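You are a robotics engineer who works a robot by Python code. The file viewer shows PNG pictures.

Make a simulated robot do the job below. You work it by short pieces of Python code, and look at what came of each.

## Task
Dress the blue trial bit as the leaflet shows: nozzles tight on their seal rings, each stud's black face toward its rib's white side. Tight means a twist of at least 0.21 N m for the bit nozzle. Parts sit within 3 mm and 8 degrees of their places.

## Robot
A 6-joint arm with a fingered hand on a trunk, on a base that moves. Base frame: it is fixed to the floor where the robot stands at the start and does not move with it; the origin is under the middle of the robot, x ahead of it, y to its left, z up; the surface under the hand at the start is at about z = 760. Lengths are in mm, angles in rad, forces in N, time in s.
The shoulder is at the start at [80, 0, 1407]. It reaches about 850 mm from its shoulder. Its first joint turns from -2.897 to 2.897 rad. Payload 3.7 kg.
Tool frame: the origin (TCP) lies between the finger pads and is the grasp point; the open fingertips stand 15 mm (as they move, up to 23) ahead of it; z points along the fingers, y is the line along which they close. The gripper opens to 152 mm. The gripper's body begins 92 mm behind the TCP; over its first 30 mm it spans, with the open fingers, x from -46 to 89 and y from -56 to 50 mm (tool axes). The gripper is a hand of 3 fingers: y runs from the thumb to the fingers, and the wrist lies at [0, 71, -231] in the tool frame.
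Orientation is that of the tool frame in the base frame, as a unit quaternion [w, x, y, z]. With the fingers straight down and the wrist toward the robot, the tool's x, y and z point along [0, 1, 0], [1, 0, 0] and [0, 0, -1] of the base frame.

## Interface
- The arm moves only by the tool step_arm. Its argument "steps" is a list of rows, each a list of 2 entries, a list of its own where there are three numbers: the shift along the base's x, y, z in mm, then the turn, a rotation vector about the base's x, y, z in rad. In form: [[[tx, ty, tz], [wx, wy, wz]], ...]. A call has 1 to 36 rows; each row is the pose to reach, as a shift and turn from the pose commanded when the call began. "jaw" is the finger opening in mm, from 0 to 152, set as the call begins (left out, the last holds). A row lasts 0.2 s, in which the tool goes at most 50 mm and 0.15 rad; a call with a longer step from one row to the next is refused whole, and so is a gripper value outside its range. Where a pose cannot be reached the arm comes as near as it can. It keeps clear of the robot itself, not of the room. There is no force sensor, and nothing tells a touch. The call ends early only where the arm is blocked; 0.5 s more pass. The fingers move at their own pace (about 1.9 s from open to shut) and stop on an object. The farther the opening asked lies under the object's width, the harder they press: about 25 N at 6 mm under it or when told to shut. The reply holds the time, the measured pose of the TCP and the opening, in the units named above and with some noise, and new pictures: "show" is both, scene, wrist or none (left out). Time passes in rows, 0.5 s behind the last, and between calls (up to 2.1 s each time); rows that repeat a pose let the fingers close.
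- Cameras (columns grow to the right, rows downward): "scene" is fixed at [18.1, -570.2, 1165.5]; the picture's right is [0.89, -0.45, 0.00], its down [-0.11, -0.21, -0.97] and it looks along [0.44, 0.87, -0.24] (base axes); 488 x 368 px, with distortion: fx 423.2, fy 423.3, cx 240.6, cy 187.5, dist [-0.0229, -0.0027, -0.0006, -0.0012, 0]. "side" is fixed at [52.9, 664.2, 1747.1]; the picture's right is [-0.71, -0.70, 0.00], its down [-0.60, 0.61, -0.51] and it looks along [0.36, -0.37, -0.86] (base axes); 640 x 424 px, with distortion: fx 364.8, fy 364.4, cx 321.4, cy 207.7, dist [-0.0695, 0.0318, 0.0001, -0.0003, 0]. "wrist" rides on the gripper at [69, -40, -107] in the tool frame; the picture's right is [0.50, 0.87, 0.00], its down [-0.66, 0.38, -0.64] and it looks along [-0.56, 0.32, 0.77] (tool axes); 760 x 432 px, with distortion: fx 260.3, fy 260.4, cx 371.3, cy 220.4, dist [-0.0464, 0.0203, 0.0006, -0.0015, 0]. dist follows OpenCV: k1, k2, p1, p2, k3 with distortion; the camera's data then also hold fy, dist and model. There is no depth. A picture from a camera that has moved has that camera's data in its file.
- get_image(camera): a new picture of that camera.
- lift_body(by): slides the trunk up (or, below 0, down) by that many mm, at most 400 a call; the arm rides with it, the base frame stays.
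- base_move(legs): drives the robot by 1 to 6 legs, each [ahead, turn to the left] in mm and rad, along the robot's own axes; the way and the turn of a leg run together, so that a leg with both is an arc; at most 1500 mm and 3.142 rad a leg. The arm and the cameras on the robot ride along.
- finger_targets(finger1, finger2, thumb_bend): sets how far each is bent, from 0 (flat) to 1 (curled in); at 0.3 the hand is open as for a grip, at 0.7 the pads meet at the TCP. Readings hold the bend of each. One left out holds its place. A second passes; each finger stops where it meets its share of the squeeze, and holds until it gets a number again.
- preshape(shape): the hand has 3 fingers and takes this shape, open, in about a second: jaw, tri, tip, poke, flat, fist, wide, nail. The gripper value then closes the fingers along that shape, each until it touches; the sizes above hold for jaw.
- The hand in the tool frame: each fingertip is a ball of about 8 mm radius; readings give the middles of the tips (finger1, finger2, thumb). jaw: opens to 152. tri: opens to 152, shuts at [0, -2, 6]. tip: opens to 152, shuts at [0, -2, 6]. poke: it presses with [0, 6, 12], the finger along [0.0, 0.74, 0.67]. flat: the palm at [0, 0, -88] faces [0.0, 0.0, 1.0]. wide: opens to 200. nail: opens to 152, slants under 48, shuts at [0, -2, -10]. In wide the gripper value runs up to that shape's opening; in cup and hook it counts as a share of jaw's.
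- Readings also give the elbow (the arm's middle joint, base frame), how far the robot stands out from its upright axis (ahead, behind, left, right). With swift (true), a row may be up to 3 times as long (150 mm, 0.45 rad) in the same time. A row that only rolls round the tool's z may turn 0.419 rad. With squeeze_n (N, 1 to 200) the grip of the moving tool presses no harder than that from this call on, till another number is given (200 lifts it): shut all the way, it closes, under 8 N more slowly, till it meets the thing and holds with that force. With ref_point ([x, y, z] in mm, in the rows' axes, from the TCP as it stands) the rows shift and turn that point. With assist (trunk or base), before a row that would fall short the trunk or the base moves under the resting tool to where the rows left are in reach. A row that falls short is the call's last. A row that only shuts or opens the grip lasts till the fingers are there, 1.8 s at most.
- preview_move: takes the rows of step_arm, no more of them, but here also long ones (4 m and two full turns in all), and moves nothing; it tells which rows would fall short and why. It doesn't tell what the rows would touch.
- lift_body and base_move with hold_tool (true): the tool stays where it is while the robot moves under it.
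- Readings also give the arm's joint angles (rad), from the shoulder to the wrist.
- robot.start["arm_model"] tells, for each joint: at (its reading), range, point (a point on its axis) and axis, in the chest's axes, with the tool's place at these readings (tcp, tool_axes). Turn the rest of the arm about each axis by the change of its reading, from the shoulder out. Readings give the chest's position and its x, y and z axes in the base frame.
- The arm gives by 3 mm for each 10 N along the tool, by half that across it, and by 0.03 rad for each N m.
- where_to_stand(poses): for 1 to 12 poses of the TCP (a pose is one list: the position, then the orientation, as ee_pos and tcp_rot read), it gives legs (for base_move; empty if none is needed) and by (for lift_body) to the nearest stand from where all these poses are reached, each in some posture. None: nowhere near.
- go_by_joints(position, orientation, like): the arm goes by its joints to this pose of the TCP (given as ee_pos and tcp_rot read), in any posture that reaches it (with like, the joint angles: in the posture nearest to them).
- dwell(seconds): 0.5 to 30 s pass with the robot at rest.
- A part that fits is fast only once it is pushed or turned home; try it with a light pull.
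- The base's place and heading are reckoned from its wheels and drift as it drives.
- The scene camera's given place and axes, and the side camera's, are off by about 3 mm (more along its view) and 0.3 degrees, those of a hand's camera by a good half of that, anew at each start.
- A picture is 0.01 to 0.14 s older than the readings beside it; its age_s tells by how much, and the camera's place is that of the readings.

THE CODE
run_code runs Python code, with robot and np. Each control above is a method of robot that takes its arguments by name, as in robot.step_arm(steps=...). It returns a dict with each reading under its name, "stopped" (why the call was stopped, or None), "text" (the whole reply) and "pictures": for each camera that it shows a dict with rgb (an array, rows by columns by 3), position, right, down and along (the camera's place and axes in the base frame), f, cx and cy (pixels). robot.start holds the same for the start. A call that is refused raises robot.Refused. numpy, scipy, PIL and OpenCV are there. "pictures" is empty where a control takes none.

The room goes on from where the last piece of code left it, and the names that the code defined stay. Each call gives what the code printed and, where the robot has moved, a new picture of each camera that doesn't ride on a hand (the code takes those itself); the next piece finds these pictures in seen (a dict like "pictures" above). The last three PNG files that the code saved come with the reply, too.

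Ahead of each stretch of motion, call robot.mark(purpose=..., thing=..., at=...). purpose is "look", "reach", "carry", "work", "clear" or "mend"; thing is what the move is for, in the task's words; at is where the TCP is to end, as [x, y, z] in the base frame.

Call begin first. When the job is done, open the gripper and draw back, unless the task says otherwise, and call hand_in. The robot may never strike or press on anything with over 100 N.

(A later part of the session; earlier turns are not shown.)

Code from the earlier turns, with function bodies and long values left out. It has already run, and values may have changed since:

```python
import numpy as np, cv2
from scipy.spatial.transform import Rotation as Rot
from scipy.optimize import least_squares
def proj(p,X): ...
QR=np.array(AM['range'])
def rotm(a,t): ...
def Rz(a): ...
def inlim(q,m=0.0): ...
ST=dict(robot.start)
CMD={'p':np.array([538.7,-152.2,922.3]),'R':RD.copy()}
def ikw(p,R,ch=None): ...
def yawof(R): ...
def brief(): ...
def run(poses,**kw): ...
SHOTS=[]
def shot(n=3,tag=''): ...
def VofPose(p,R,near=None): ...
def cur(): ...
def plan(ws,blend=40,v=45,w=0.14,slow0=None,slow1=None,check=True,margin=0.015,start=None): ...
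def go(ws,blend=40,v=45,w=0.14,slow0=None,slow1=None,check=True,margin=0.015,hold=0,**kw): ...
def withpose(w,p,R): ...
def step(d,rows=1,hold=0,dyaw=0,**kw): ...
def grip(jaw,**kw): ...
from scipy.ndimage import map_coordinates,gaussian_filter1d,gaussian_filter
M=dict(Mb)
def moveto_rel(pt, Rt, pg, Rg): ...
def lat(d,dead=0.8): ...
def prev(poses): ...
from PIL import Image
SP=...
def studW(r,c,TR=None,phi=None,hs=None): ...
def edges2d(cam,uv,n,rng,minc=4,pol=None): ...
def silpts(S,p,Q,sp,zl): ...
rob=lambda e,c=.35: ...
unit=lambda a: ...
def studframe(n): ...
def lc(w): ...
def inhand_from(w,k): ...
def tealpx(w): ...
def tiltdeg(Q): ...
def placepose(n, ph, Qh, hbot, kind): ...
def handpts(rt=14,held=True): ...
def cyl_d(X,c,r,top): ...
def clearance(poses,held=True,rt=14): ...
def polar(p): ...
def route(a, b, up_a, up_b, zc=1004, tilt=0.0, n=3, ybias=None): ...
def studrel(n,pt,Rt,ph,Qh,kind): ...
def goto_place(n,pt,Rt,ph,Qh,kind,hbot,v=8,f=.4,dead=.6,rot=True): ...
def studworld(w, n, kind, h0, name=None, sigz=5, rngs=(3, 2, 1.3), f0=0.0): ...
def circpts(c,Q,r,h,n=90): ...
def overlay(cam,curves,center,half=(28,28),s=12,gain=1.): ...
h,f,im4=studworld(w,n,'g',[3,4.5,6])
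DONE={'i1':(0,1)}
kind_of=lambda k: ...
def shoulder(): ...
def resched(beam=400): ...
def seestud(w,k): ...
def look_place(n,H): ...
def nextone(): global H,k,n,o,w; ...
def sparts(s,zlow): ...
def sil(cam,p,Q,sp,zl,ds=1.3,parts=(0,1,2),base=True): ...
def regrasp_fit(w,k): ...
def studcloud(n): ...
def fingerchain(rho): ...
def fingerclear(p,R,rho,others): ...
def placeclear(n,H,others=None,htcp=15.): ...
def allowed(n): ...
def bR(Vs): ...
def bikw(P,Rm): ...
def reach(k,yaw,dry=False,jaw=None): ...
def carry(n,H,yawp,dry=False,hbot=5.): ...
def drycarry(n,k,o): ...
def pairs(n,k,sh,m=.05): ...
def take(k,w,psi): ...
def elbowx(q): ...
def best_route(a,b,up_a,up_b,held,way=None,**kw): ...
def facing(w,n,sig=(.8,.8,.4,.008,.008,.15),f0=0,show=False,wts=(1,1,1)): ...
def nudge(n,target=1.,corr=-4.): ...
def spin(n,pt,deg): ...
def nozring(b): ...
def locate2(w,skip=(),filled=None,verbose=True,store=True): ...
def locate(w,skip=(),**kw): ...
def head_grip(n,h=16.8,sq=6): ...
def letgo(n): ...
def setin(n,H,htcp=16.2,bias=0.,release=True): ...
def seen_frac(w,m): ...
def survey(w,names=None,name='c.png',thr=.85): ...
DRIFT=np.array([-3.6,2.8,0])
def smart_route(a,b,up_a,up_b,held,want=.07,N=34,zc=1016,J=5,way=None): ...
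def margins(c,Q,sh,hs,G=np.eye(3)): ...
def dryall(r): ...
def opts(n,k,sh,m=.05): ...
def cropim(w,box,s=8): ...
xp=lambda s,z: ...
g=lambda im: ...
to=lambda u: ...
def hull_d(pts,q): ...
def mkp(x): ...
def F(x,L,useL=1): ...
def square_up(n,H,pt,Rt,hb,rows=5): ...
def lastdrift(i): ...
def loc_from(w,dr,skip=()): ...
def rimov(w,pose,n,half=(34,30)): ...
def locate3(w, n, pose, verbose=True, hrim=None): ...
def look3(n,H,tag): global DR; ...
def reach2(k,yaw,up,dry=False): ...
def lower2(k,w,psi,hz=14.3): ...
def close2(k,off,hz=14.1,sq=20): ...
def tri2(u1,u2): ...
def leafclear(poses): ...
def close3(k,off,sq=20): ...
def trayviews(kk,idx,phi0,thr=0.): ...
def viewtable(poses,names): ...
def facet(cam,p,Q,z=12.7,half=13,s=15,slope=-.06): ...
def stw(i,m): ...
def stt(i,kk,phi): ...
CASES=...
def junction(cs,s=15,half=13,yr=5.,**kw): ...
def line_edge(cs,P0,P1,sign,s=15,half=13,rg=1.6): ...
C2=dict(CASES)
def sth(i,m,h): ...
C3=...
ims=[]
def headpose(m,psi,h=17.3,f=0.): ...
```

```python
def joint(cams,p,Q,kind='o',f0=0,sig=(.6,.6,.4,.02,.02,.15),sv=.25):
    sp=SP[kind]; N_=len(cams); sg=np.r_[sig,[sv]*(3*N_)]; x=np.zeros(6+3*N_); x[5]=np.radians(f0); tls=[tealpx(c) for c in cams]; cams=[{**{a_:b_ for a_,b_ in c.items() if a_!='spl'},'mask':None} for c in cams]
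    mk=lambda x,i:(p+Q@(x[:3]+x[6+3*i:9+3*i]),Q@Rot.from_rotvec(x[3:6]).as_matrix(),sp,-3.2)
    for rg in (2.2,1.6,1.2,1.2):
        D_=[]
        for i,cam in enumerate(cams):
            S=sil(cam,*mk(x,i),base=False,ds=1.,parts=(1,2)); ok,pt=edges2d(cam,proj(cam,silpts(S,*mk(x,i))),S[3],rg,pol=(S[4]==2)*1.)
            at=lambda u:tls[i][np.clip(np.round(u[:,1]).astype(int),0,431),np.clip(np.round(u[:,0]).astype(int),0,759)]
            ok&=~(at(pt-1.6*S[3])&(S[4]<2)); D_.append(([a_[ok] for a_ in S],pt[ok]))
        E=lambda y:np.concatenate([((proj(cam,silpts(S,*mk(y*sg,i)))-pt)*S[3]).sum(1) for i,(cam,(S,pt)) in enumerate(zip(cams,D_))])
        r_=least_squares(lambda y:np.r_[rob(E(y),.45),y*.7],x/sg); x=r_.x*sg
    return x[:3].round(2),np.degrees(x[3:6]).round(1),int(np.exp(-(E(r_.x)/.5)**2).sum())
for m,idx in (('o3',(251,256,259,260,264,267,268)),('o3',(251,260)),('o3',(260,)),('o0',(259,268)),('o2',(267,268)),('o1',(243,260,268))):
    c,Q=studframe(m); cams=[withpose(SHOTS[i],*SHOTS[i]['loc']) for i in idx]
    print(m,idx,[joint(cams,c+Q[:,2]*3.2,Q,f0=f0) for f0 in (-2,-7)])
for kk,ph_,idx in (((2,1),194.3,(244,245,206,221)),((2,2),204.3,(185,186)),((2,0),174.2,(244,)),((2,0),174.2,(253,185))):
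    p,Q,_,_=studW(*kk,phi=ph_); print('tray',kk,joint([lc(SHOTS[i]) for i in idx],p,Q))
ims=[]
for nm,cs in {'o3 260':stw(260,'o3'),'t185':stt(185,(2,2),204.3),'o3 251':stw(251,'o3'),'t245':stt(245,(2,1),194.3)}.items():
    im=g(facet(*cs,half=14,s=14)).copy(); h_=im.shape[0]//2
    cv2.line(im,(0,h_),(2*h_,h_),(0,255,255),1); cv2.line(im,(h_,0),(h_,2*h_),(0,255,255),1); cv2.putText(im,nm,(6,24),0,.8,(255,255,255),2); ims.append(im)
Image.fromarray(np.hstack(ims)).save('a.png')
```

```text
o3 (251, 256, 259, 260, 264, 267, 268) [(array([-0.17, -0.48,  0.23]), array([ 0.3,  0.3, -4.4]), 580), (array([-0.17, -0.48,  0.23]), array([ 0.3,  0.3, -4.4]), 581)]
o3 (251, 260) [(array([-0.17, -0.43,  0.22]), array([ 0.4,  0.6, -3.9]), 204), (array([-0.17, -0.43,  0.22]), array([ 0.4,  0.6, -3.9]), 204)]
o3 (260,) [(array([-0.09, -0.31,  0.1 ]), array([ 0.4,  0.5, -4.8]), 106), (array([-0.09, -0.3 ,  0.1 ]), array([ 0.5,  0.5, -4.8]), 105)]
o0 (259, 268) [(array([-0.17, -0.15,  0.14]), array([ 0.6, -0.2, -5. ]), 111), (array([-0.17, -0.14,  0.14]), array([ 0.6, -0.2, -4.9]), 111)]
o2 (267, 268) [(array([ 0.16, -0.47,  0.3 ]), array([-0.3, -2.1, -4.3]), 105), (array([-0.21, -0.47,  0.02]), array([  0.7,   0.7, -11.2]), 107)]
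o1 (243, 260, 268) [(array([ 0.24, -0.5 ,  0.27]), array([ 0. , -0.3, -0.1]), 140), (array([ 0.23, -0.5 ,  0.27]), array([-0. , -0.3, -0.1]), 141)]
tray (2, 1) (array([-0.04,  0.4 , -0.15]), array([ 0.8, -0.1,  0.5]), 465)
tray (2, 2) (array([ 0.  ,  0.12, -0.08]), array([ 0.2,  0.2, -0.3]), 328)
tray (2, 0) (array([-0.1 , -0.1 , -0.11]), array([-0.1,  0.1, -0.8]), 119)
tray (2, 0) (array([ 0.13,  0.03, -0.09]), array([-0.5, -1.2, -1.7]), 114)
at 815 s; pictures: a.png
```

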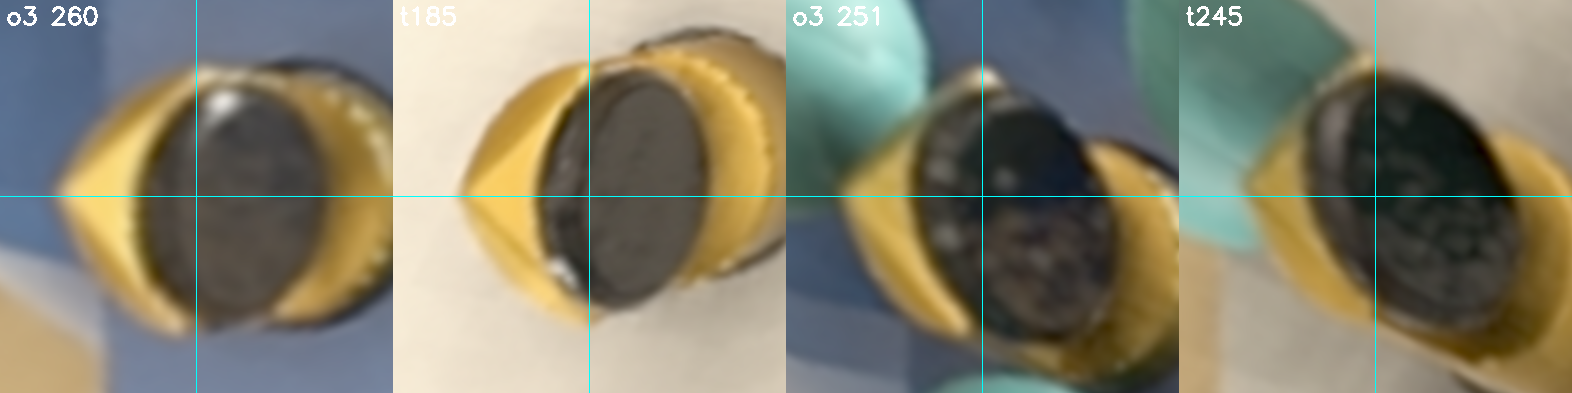

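```python
n='o2'; c,Q=studframe(n); z=Q[:,2]; DR=lastdrift(267); print(DR[0])
pg,Rg=headpose(n,0,h=41,f=-5.5); a=cur(); b=VofPose(pg-DR[0],Rg,-35); print(a,b)
try:
    poses,end=plan([b+np.r_[z*14+[0,0,14],0,0,0],b],blend=20,v=24,slow1=(22,11),margin=.02); ws=[b]
except AssertionError as ex:
    print('plain fails',ex); ws,poses=best_route(a,b,[0,0,0],z*20,False,way=[b+np.r_[z*14,0,0,0],b],v=24,slow1=(22,11))
Q_=np.array([ikw(*x) for x in poses]); print(len(poses),prev(poses),Q_[:,5].round(2),elbowx(Q_).round(),[round(p[2]) for p,R in poses],[fingerclear(p+DR[0],R,21,list(DONE))[0] for p,R in poses])
ps=[(headpose(n,0,h=h_,f=f_)[0]-DR[0],headpose(n,0,h=h_,f=f_)[1]) for h_,f_ in ((30,-5.5),(17.3,-5.5),(17.3,0),(17.3,3),(45,0))]; print(np.array([ikw(*x) for x in ps])[:,5].round(2))
```

```text
[-1.89  2.86 -1.09]
[ 476.13  265.61 1104.67  -49.44    0.35   -0.22] [450.29 175.26 980.76 -36.23   0.38  -0.22]
plain fails ('limit', array([ 456.44,  200.52, 1038.36]), np.float64(-39.61351583759284), array([ 0.2 , -0.25,  0.  ,  2.36,  0.97, -1.99,  1.36]))
  route rows 12 max lean 25 deg q5 min -1.98 joint step 0.12 elbow 4 max x 475 
  bit [109, 97, 81, 67, 56, 40, 27, 20, 16, 13, 7, 3] 
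  tray [327, 311, 292, 274, 253, 233, 218, 208, 203, 197, 189, 185]
12 every row is in reach [-1.93 -1.91 -1.92 -1.94 -1.93 -1.92 -1.94 -1.95 -1.96 -1.98 -1.98 -1.97] [104.  83.  65.  50.  29.  14.  18.  14.   9.   6.   4.   4.] [1098, 1086, 1070, 1055, 1039, 1020, 1005, 998, 994, 991, 986, 981] [108.8, 96.6, 80.3, 68.2, 54.7, 39.4, 30.8, 26.2, 23.6, 21.4, 17.3, 13.8]
[-1.93 -1.89 -1.94 -1.96 -2.03]
at 815 s; pictures: scene, side
```

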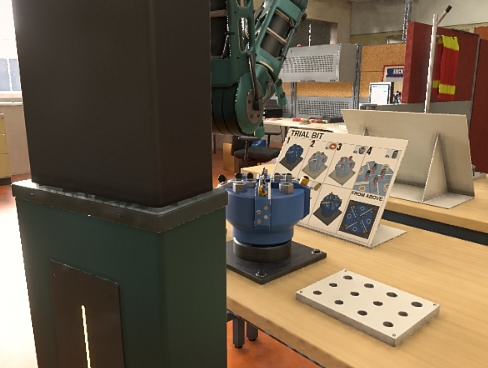

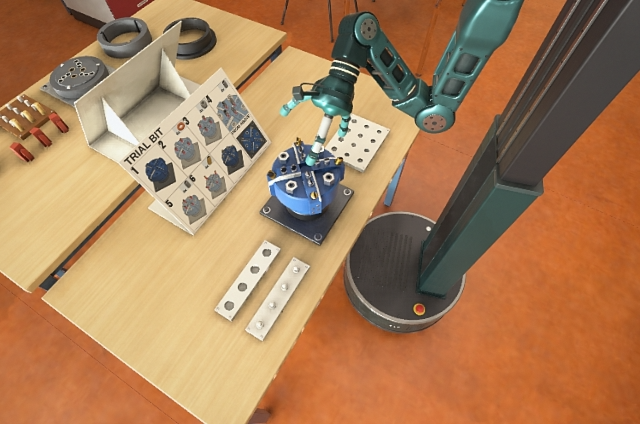

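```python
robot.mark(purpose='mend',thing='gold stud',at=[float(x) for x in ps[1][0].round()])
run(poses,jaw=27); cur(); brief()
w=shot(8,'over head o2'); pt,Rt=locate(w,skip=(n,)); print('tcp in stud frame',Q.T@(pt-c))
def facetcheck(w,m,h=3.2,name=None):
    c,Q=studframe(m); cs=(withpose(w,*w['loc']),c+Q[:,2]*h,Q); e=Q.T@(cs[0]['position']-cs[1]); j=junction(cs); ab=line_edge(cs,(-7,1.5),(-2.3,6),1,rg=1.3); ac=line_edge(cs,(-7,-1.5),(-2.3,-6),-1,rg=1.3)
    f=[facing(w,m,f0=f0) for f0 in (-5,2)]
    print('  %s az %.0f: junction %.1f (%.2f) AB %.1f (%.2f) AC %.1f (%.2f) outline'%(m,np.degrees(np.arctan2(e[1],e[0])),j[0],j[2],ab[0]-44.5,ab[1],ac[0]+44.5,ac[1]),[round(float(x[0]),1) for x in f],f[0][1])
    im=g(facet(*cs,half=12,s=22)).copy(); h_=im.shape[0]//2
    cv2.line(im,(h_-22,0),(h_-22,2*h_),(0,255,255),1); cv2.line(im,(0,h_),(2*h_,h_),(0,255,255),1)
    if name: Image.fromarray(im).save(name)
    return im
im0=facetcheck(w,n,name='a.png')
```

```text
t 818.2 p [450.7 172.4 981.7] yaw -35.8 z [0.219, 0.363, -0.906] d [ 0.41 -2.86  0.94] w 25.3 q [0.325, -0.339, 0.0, 2.213, 0.89, -1.981, 1.012] stop None chest [212.7, -30.6, 1478.0]
shot 269 over head o2
fit n 95 mad 0.098 inl 1.00 vs readings [-2.41  3.37  0.21] [ 0.6  0.3 -0.8]
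  fit2 n 95 80 inl 1.00 0.95 moved [-0.09  0.1   0.36] [-2.2  0.6 -0.9]
tcp in stud frame [ 0.32 -1.08 43.95]
  o2 az 114: junction -5.4 (0.09) AB -2.8 (0.07) AC 4.6 (0.24) outline [-8.8, 0.3] [-0.06 -0.57  3.25]
at 818 s; pictures: scene, side, a.png
```

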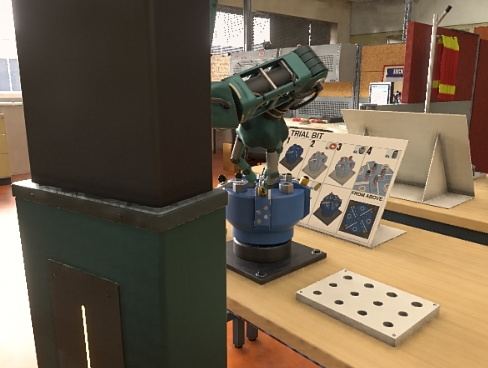

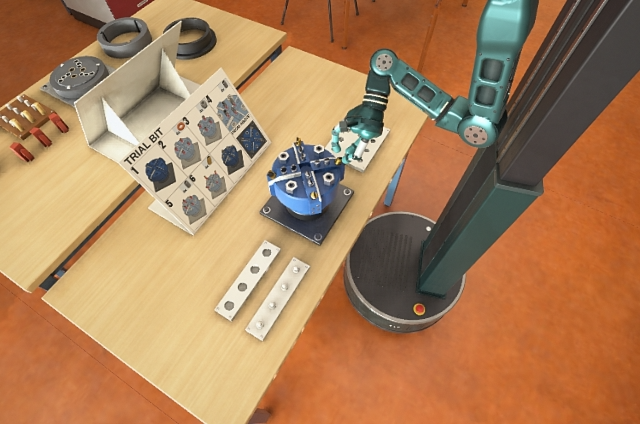

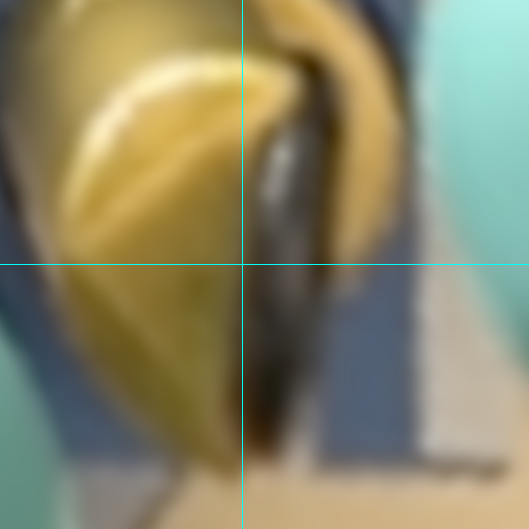

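```python
def around(m,psi,pt,Rt,f,h=17.,v=12):
    c,Q=studframe(m); pg,Rg=headpose(m,psi,h=h,f=f); pg=pg-Q[:,1]*.3; d=Q.T@(pg-pt); d=Q@lat(d,.3); e=moveto_rel(pt,Rt,pt+d,Rg); m_=e.copy(); m_[:3]-=Q[:,2]*(d@Q[:,2])*.65
    go([m_,e],blend=4,v=v,slow1=(6,6)); w=shot(6,'around head '+m); pt,Rt=locate(w,skip=(m,)); print('  tcp in stud frame',Q.T@(pt-c)); return w
w=around(n,0,pt,Rt,-5.); pt,Rt=w['loc']; im1=facetcheck(w,n)
Image.fromarray(np.hstack([im0,im1])).save('a.png'); Image.fromarray(cropim(w,(310,140,430,250),8)).save('b.png')
```

```text
t 819.6 p [453.7 184.4 957.3] yaw -35.1 z [0.215, 0.363, -0.906] d [-2.46 -1.15  0.76] w 27.3 q [0.271, -0.323, 0.0, 2.108, 0.862, -1.89, 0.972] stop None chest [212.7, -30.5, 1478.0]
shot 270 around head o2
fit n 85 mad 0.100 inl 0.98 vs readings [-1.33  2.67 -0.85] [ 0.7  0.9 -2.1]
  fit2 n 83 68 inl 0.99 0.96 moved [-0.33 -0.07  0.59] [-1.4  0.6 -1.3]
  tcp in stud frame [-1.67 -0.38 16.59]
  o2 az 115: junction -4.6 (0.06) AB -4.5 (0.06) AC 0.9 (0.35) outline [-8.7, -8.5] [-0.04 -0.66  3.35]
at 820 s; pictures: scene, side, a.png, b.png
```

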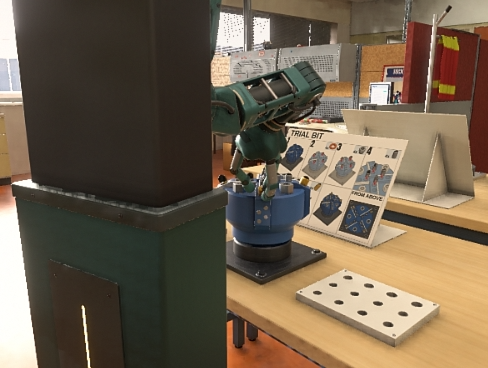

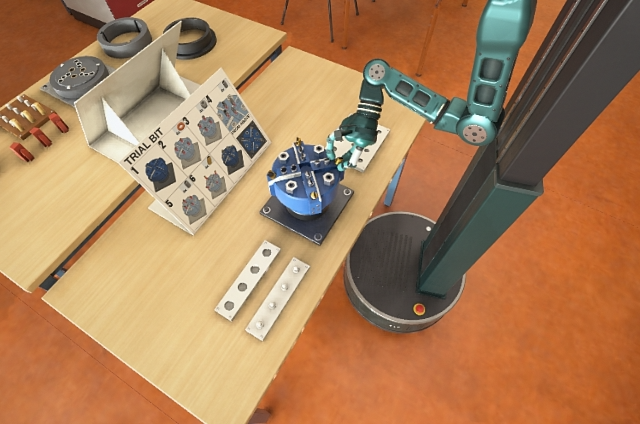

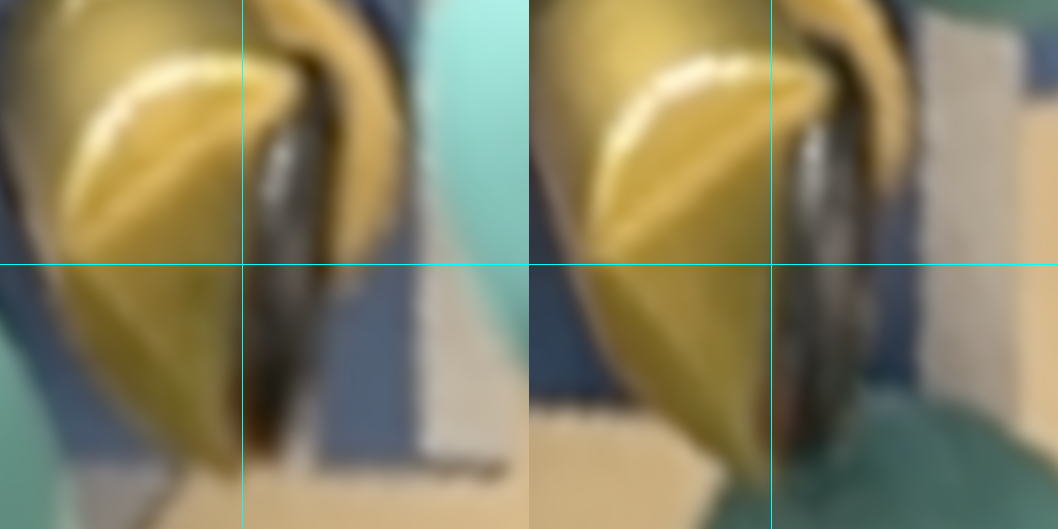

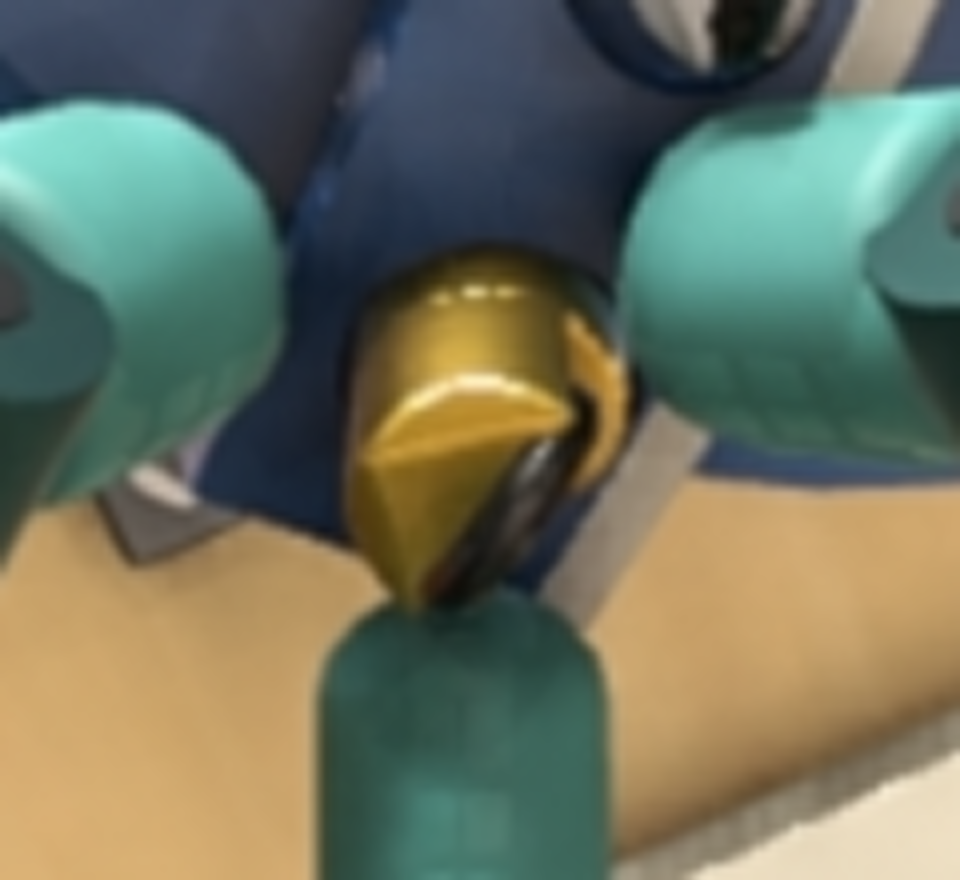

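```python
d=Q@lat(np.r_[-(Q.T@(pt-c))[:2]+[0,-.3],0],.3); step(d)
grip(0,squeeze_n=6)
w=shot(6,'head gripped '+n); pt,Rt=locate(w,skip=(n,)); print('  tcp in stud frame',Q.T@(pt-c)); im2=facetcheck(w,n)
Image.fromarray(np.hstack([im1,im2])).save('a.png'); Image.fromarray(cropim(w,(310,140,430,250),8)).save('b.png')
```

```text
t 820.1 p [456.5 184.3 957.6] yaw -35.1 z [0.215, 0.363, -0.906] d [-0.87 -0.6   1.03] w 27.3 q [0.278, -0.318, 0.0, 2.105, 0.864, -1.897, 0.967] stop None chest [212.7, -30.5, 1478.0]
t 821.6 p [456.4 184.3 957.4] yaw -35.1 z [0.215, 0.363, -0.906] d [-0.97 -0.6   0.83] w 15.0 q [0.278, -0.318, 0.0, 2.105, 0.862, -1.897, 0.967] stop None chest [212.7, -30.5, 1478.0]
tips [[12.3, 6.9, 5.9], [-14.3, 7.8, 6.2], [0.1, -16.1, 5.6]] [0.67, 0.66, 0.66]
shot 271 head gripped o2
fit n 84 mad 0.099 inl 1.00 vs readings [-1.67  2.83 -1.13] [ 0.3  0.7 -1.8]
  fit2 n 83 80 inl 1.00 0.97 moved [-0.45 -0.11  0.8 ] [-1.4  1.2 -1.7]
  tcp in stud frame [ 0.42 -0.47 16.33]
  o2 az 114: junction -7.2 (0.07) AB -7.6 (0.05) AC -9.0 (0.50) outline [-9.7, -7.1] [-0.83 -0.84  3.42]
at 822 s; pictures: scene, side, a.png, b.png
```

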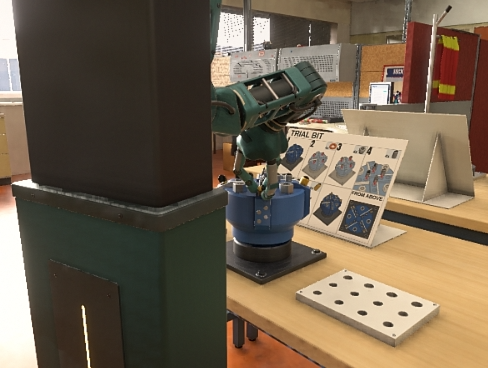

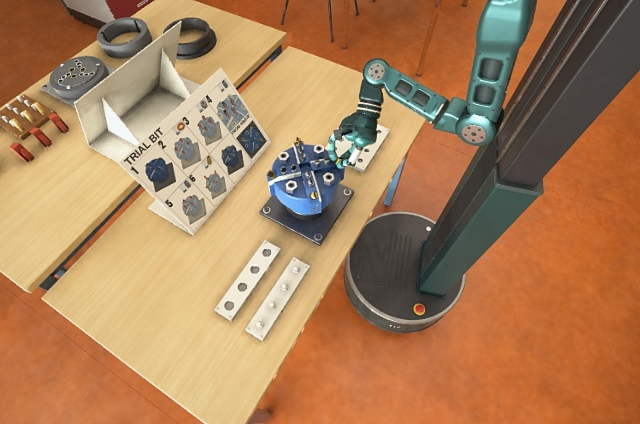

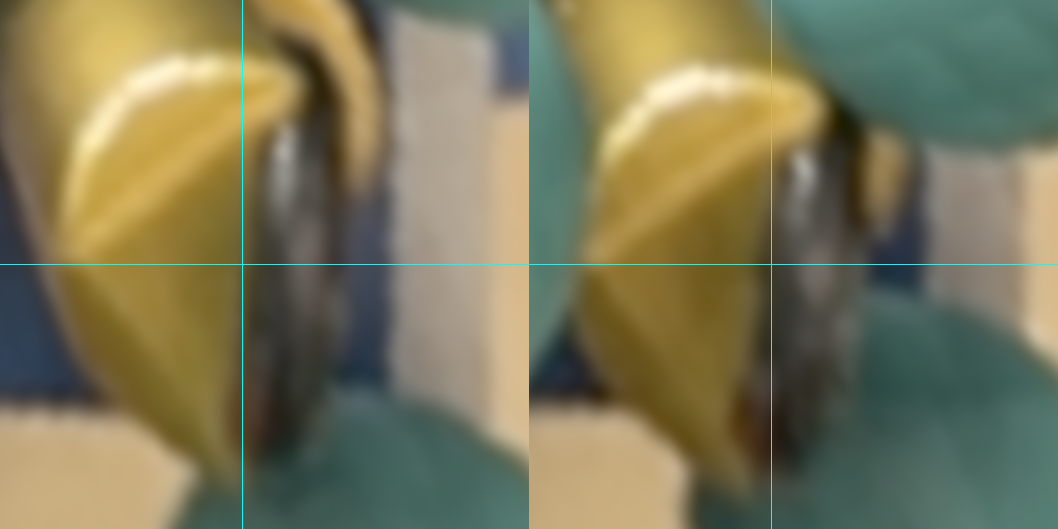

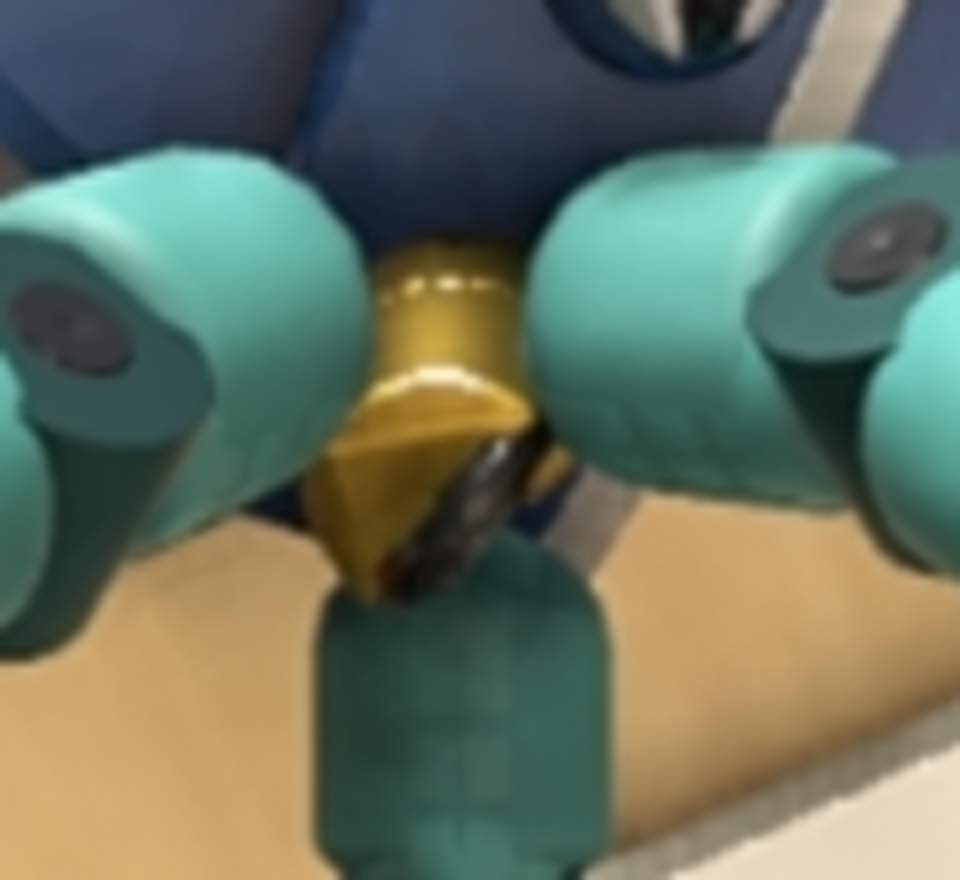

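```python
def spin2(n,pt,deg):
    c,Q=studframe(n); piv=CMD['p']+(c+Q[:,2]*9-Q[:,1]*.3-pt); poses=[]
    for s in (.2,.5,.8,1):
        T=rotm(Q[:,2],np.radians(deg)*s); poses.append((piv+T@(CMD['p']-piv),T@CMD['R']))
    t=prev(poses); assert t.startswith('every row'),t
    run(poses); cur(); brief()
spin2(n,pt,8.5)
w=shot(6,'head turned '+n); pt,Rt=locate(w,skip=(n,)); print('  tcp in stud frame',Q.T@(pt-c)); im3=facetcheck(w,n)
Image.fromarray(np.hstack([im2,im3])).save('a.png')
```

```text
t 823.0 p [456.5 183.3 958.7] yaw -27.5 z [0.216, 0.365, -0.905] d [-0.92 -1.64  2.1 ] w 14.6 q [0.243, -0.293, 0.0, 2.105, 0.808, -1.963, 0.873] stop None chest [213.0, -30.9, 1478.1]
shot 272 head turned o2
fit n 79 mad 0.097 inl 1.00 vs readings [-0.68  3.42 -0.64] [ 0.2  0.9 -1.5]
  fit2 n 79 82 inl 1.00 0.99 moved [-0.34 -0.03  0.61] [-2.2  0.9 -1.3]
  tcp in stud frame [ 1.37  0.83 16.47]
  o2 az 121: junction -5.6 (0.31) AB -2.1 (0.79) AC -4.8 (0.45) outline [-9.2, -5.0] [-0.36 -1.38  3.5 ]
at 823 s; pictures: scene, side, a.png
```

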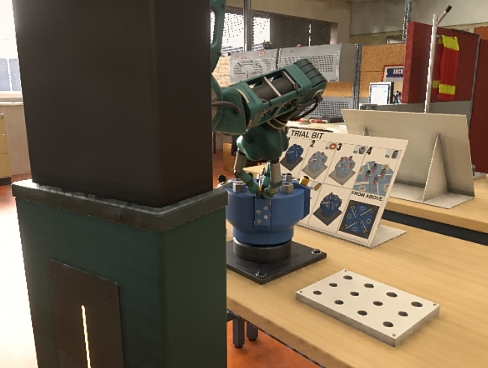

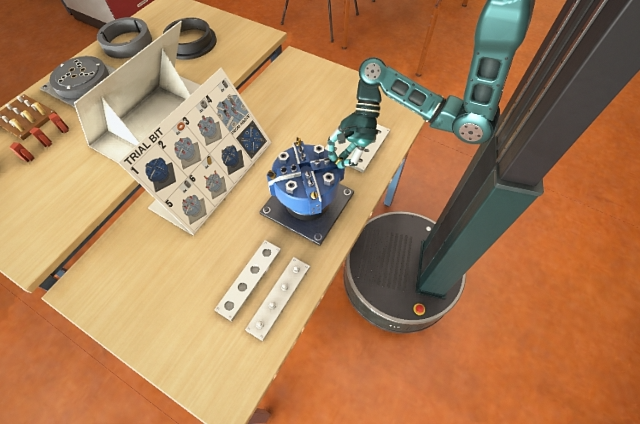

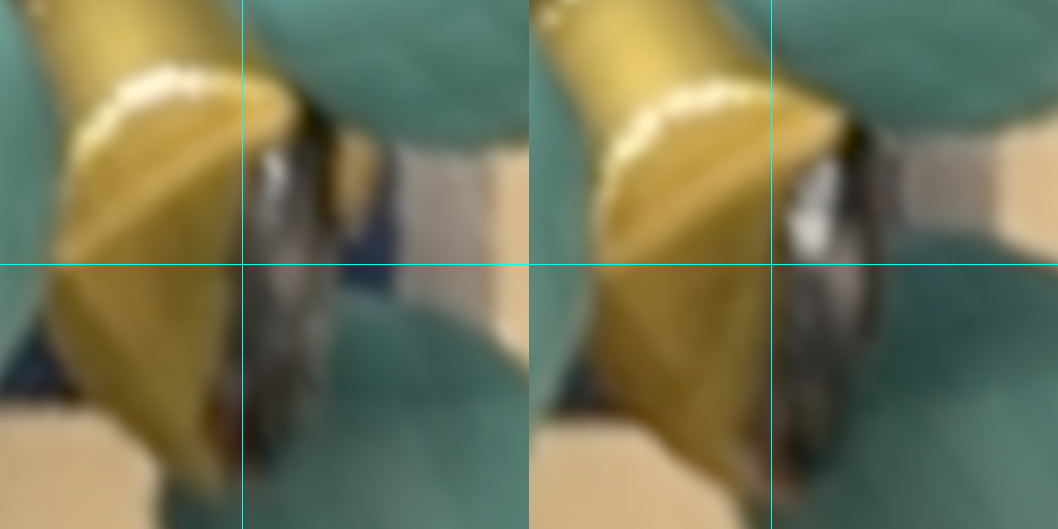

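```python
print(ST['fingertips'],ST['bend'])
bx=(335,155,400,230)
Image.fromarray(np.hstack([g(cropim(SHOTS[i],bx,8)) for i in (270,271,272)])).save('a.png')
ims=[]
for i in (270,271,272):
    s=SHOTS[i]; cam=withpose(s,*s['loc']); ims.append(overlay(cam,[(circpts(c,Q,M['rhog']+M['ch'],0),(255,255,0)),(circpts(c,Q,9.5,3.2),(0,255,0))],c+Q[:,2]*8,half=(26,34),s=10,gain=1.4))
    for f0 in (-12,-6,0): print(i,f0,joint([cam],c+Q[:,2]*3.2,Q,f0=f0,sig=(.6,.6,1.,.03,.03,.15)))
Image.fromarray(np.hstack(ims)).save('b.png')
```

```text
[[11.3, 5.9, 5.4], [-12.3, 7.1, 6.3], [0.1, -16.1, 5.6]] [0.68, 0.67, 0.66]
270 -12 (array([-0.13, -0.33,  0.48]), array([ 0.2,  0.1, -8.3]), 69)
270 -6 (array([-0.13, -0.33,  0.5 ]), array([ 0.1,  0.1, -8.2]), 69)
270 0 (array([-0.13, -0.33,  0.49]), array([ 0.1,  0.1, -8.3]), 69)
271 -12 (array([-0.7 , -0.38,  0.78]), array([-0.1, -0.7, -8.9]), 43)
271 -6 (array([-0.72, -0.36,  0.79]), array([-0.2, -0.6, -9.1]), 43)
271 0 (array([-0.72, -0.35,  0.79]), array([-0.1, -0.7, -9.3]), 44)
272 -12 (array([-0.59, -0.62,  1.05]), array([ 0.3,  0.3, -8.8]), 42)
272 -6 (array([-0.61, -0.62,  1.05]), array([ 0.3,  0.4, -8.8]), 42)
272 0 (array([-0.08,  0.22, -0.11]), array([ 0. ,  0.9, -4.7]), 29)
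at 823 s; pictures: a.png, b.png
```

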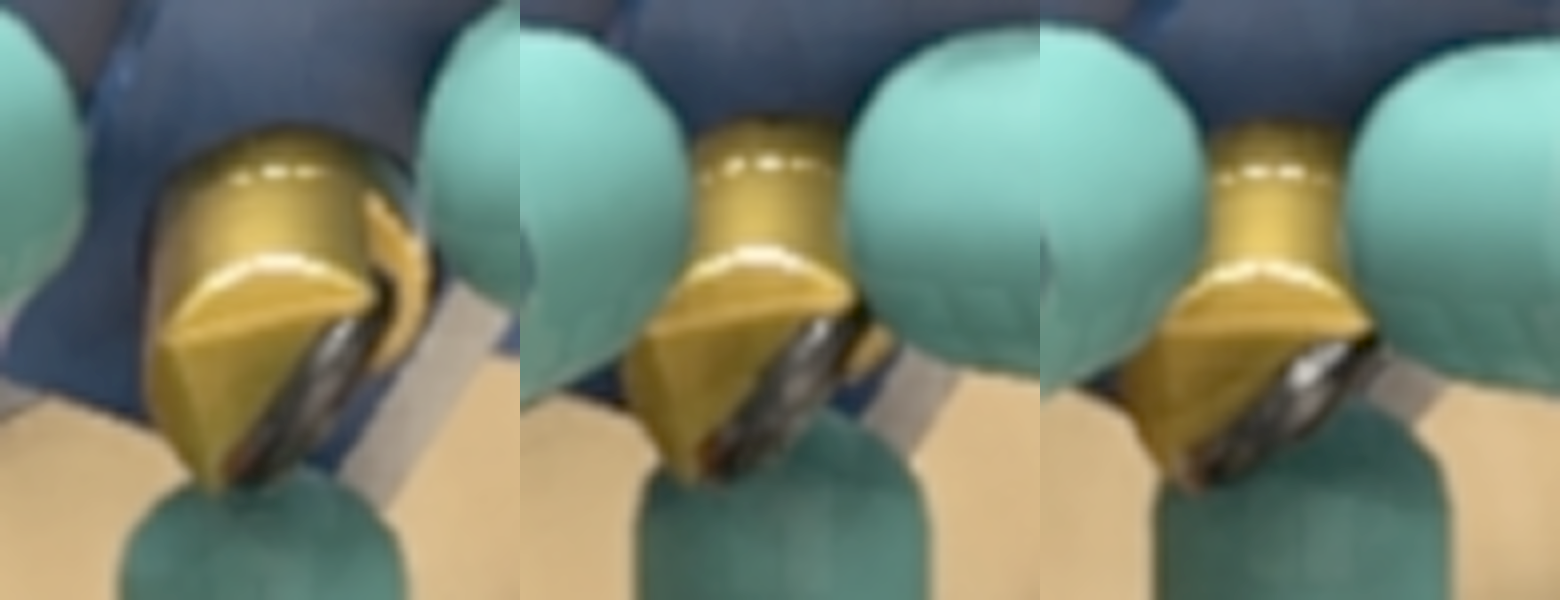

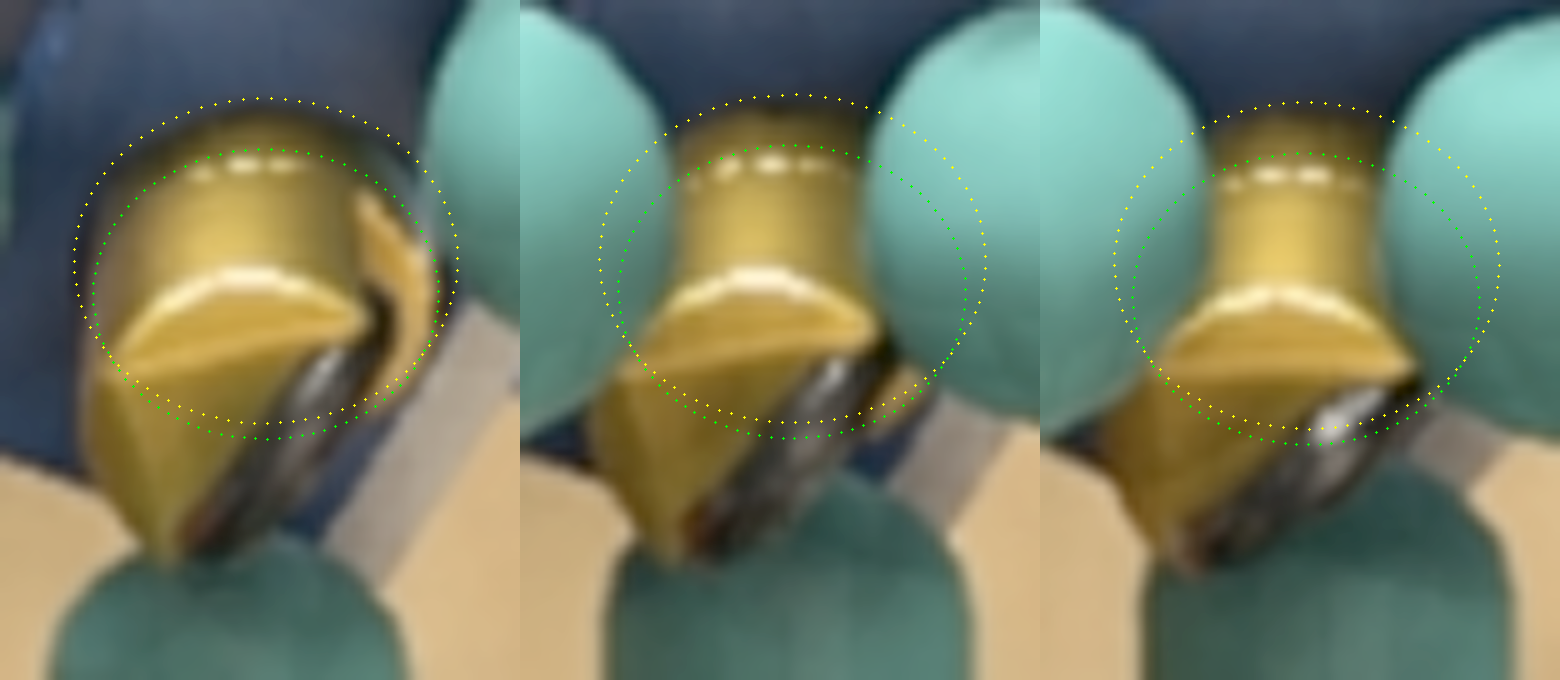

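```python
pg,Rg=headpose(n,331,h=17.); pg=pg-Q[:,1]*.3; e=moveto_rel(pt,Rt,pg,Rg); poses,_=plan([e],w=.13); t=prev(poses); print(t,elbowx(np.array([ikw(*x) for x in poses])).round(),[fingerclear(p+(pt-CMD['p']),R,21,[x for x in DONE if x!=n])[0] for p,R in poses])
assert t.startswith('every row')
grip(27)
w=shot(6,'let go '+n); pt,Rt=locate(w,skip=(n,)); print('  tcp in stud frame',Q.T@(pt-c)); im4=facetcheck(w,n); print(joint([withpose(w,pt,Rt)],c+Q[:,2]*3.2,Q,f0=-12))
d=Q@lat(Q.T@(pg-pt),.2); e=moveto_rel(pt,Rt,pt+d,Rg); poses,end=plan([e],w=.13); assert prev(poses).startswith('every row')
run(poses); cur(); brief()
w=shot(6,'around head '+n); pt,Rt=locate(w,skip=(n,)); print('  tcp in stud frame',Q.T@(pt-c)); im5=facetcheck(w,n); print(joint([withpose(w,pt,Rt)],c+Q[:,2]*3.2,Q,f0=-12))
Image.fromarray(np.hstack([im3,im4,im5])).save('a.png')
```

```text
would fall short: row 6, 7 (row 6: the arm would meet the robot's body; short by 0.0 mm and 0.07 rad; the last pose is in reach with the trunk moved by -50.0 mm; with assist the robot looks for a place from which the rows are in reach) [ 15.  11.   5.  -2.  -8. -12. -13.] [5.8, 7.4, 9.8, 12.1, 14.0, 15.2, 15.7]
Traceback (most recent call last):
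  File "code241", line 2, in <module>
    assert t.startswith('every row')
           ~~~~~~~~~~~~^^^^^^^^^^^^^
AssertionError
at 823 s; pictures: scene, side
```

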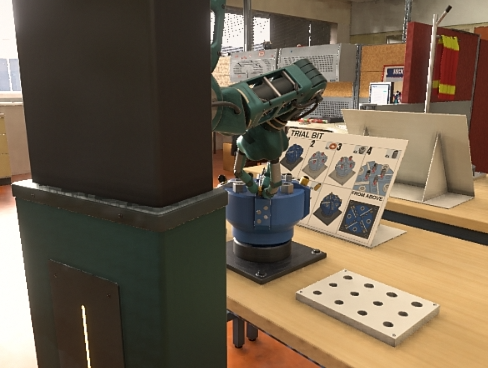

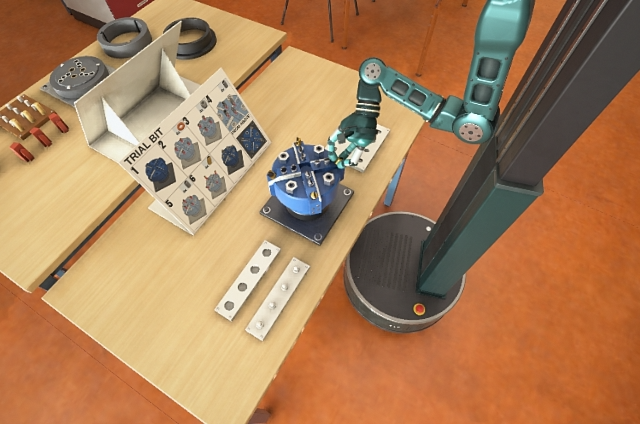

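```python
pg,Rg=headpose(n,331,h=17.6); pg=pg-Q[:,1]*.3; Rg=rotm(Q[:,0],np.radians(-3))@Rg; pg=pg+Q[:,1]*.3
e=moveto_rel(pt,Rt,pg,Rg); poses,_=plan([e],w=.13); t=prev(poses); print(t,Rg[:,2],elbowx(np.array([ikw(*x) for x in poses])).round(),[fingerclear(p+(pt-CMD['p']),R,21,[x for x in DONE if x!=n])[0] for p,R in poses])
assert t.startswith('every row')
grip(27)
w=shot(6,'let go '+n); pt,Rt=locate(w,skip=(n,)); print('  tcp in stud frame',Q.T@(pt-c)); im4=facetcheck(w,n); print(joint([withpose(w,pt,Rt)],c+Q[:,2]*3.2,Q,f0=-12))
d=Q@lat(Q.T@(pg-pt),.2); e=moveto_rel(pt,Rt,pt+d,Rg); poses,end=plan([e],w=.13); assert prev(poses).startswith('every row')
run(poses); cur(); brief()
w=shot(6,'around head '+n); pt,Rt=locate(w,skip=(n,)); print('  tcp in stud frame',Q.T@(pt-c)); im5=facetcheck(w,n); print(joint([withpose(w,pt,Rt)],c+Q[:,2]*3.2,Q,f0=-12))
Image.fromarray(np.hstack([im3,im4,im5])).save('a.png')
```

```text
every row is in reach [ 0.19  0.32 -0.93] [16. 13.  8.  2. -3. -7. -8.] [5.8, 7.4, 9.7, 12.1, 14.0, 15.2, 15.7]
t 824.1 p [456.7 184.3 956.9] yaw -27.5 z [0.216, 0.365, -0.905] d [-0.72 -0.64  0.3 ] w 27.7 q [0.243, -0.295, 0.0, 2.101, 0.808, -1.962, 0.871] stop None chest [212.6, -30.6, 1478.0]
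tips [[19.3, 11.0, 5.5], [-19.4, 10.2, 6.5], [0.4, -21.1, 5.9]] [0.63, 0.63, 0.63]
shot 273 let go o2
fit n 76 mad 0.099 inl 1.00 vs readings [-1.95  3.16 -0.78] [ 0.1  1.  -1.3]
  fit2 n 78 69 inl 0.99 0.96 moved [-0.38 -0.08  0.54] [-0.6  0.8 -1.2]
  tcp in stud frame [ 0.33 -0.12 15.49]
  o2 az 122: junction -6.7 (0.18) AB -9.9 (0.05) AC -1.9 (0.33) outline [-12.3, -11.7] [-0.12 -0.55  3.32]
(array([-0.09, -0.4 ,  0.16]), array([  0.3,  -0.2, -12.2]), 59)
t 826.0 p [457.9 182.3 961. ] yaw -57.8 z [0.193, 0.325, -0.926] d [ 1.05 -2.    2.46] w 27.7 q [0.314, -0.37, 0.0, 2.129, 0.948, -1.691, 1.295] stop None chest [212.8, -30.5, 1478.0]
shot 274 around head o2
fit n 91 mad 0.098 inl 1.00 vs readings [-2.99  3.35 -0.15] [ 0.1  0.2 -1.7]
  fit2 n 92 80 inl 1.00 0.97 moved [ 0.03  0.04 -0.72] [ 3.  -0.5 -1.4]
  tcp in stud frame [ 0.96 -0.22 19.07]
  o2 az 89: junction -13.1 (0.06) AB -10.1 (0.06) AC -2.0 (0.66) outline [-11.1, -9.3] [-0.41 -0.4   3.16]
(array([-0.29, -0.35, -0.03]), array([  0.3,  -0.5, -10.9]), 56)
at 826 s; pictures: scene, side, a.png
```

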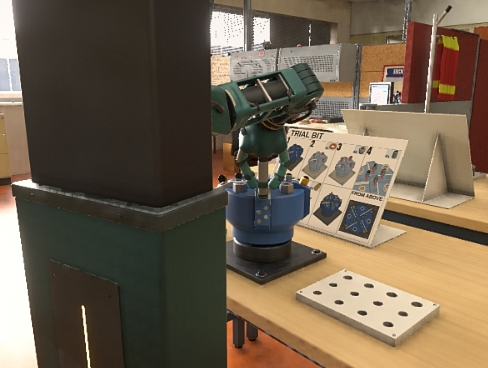

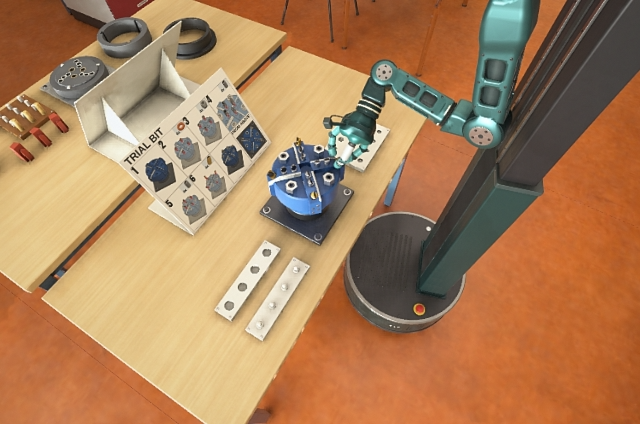

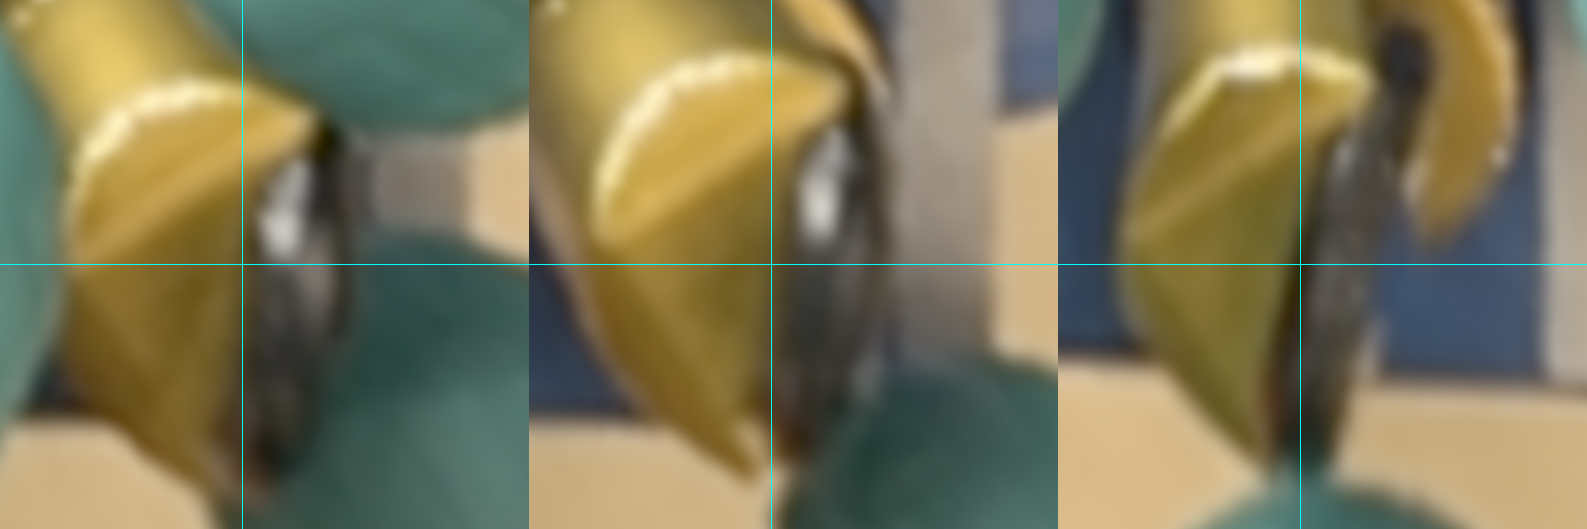

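```python
d=Q@lat(np.array([0,-.1,17.])-Q.T@(pt-c),.3); assert prev([(CMD['p']+d,CMD['R'])]).startswith('every row'); step(d)
grip(0,squeeze_n=6)
w=shot(6,'head gripped '+n); pt,Rt=locate(w,skip=(n,)); print('  tcp in stud frame',Q.T@(pt-c)); im6=facetcheck(w,n)
Image.fromarray(np.hstack([im5,im6])).save('a.png'); Image.fromarray(np.hstack([g(cropim(SHOTS[i],bx,8)) for i in (-2,-1)])).save('b.png')
```

```text
t 826.5 p [455.7 182.3 957.2] yaw -57.8 z [0.193, 0.323, -0.927] d [-1.07 -3.15  0.51] w 27.7 q [0.304, -0.372, 0.0, 2.121, 0.946, -1.679, 1.292] stop None chest [212.6, -30.6, 1478.0]
t 827.6 p [456.  182.4 957.2] yaw -57.8 z [0.193, 0.325, -0.926] d [-0.77 -3.05  0.51] w 13.1 q [0.305, -0.372, 0.0, 2.122, 0.946, -1.681, 1.292] stop None chest [212.8, -30.4, 1478.0]
tips [[13.4, 7.8, 5.5], [-15.0, 9.2, 6.6], [-0.2, -14.1, 6.2]] [0.67, 0.65, 0.67]
shot 275 head gripped o2
fit n 88 mad 0.100 inl 1.00 vs readings [-1.87  3.74  1.23] [-0.2 -0.3 -0.8]
  fit2 n 88 80 inl 1.00 0.96 moved [ 0.11  0.12 -0.85] [ 2.7  0.6 -1.2]
  tcp in stud frame [-0.18 -0.22 16.8 ]
  o2 az 90: junction -12.2 (0.08) AB -8.6 (0.07) AC 19.6 (0.62) outline [-10.2, -10.0] [-0.55 -0.33  3.24]
at 828 s; pictures: scene, side, a.png, b.png
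```

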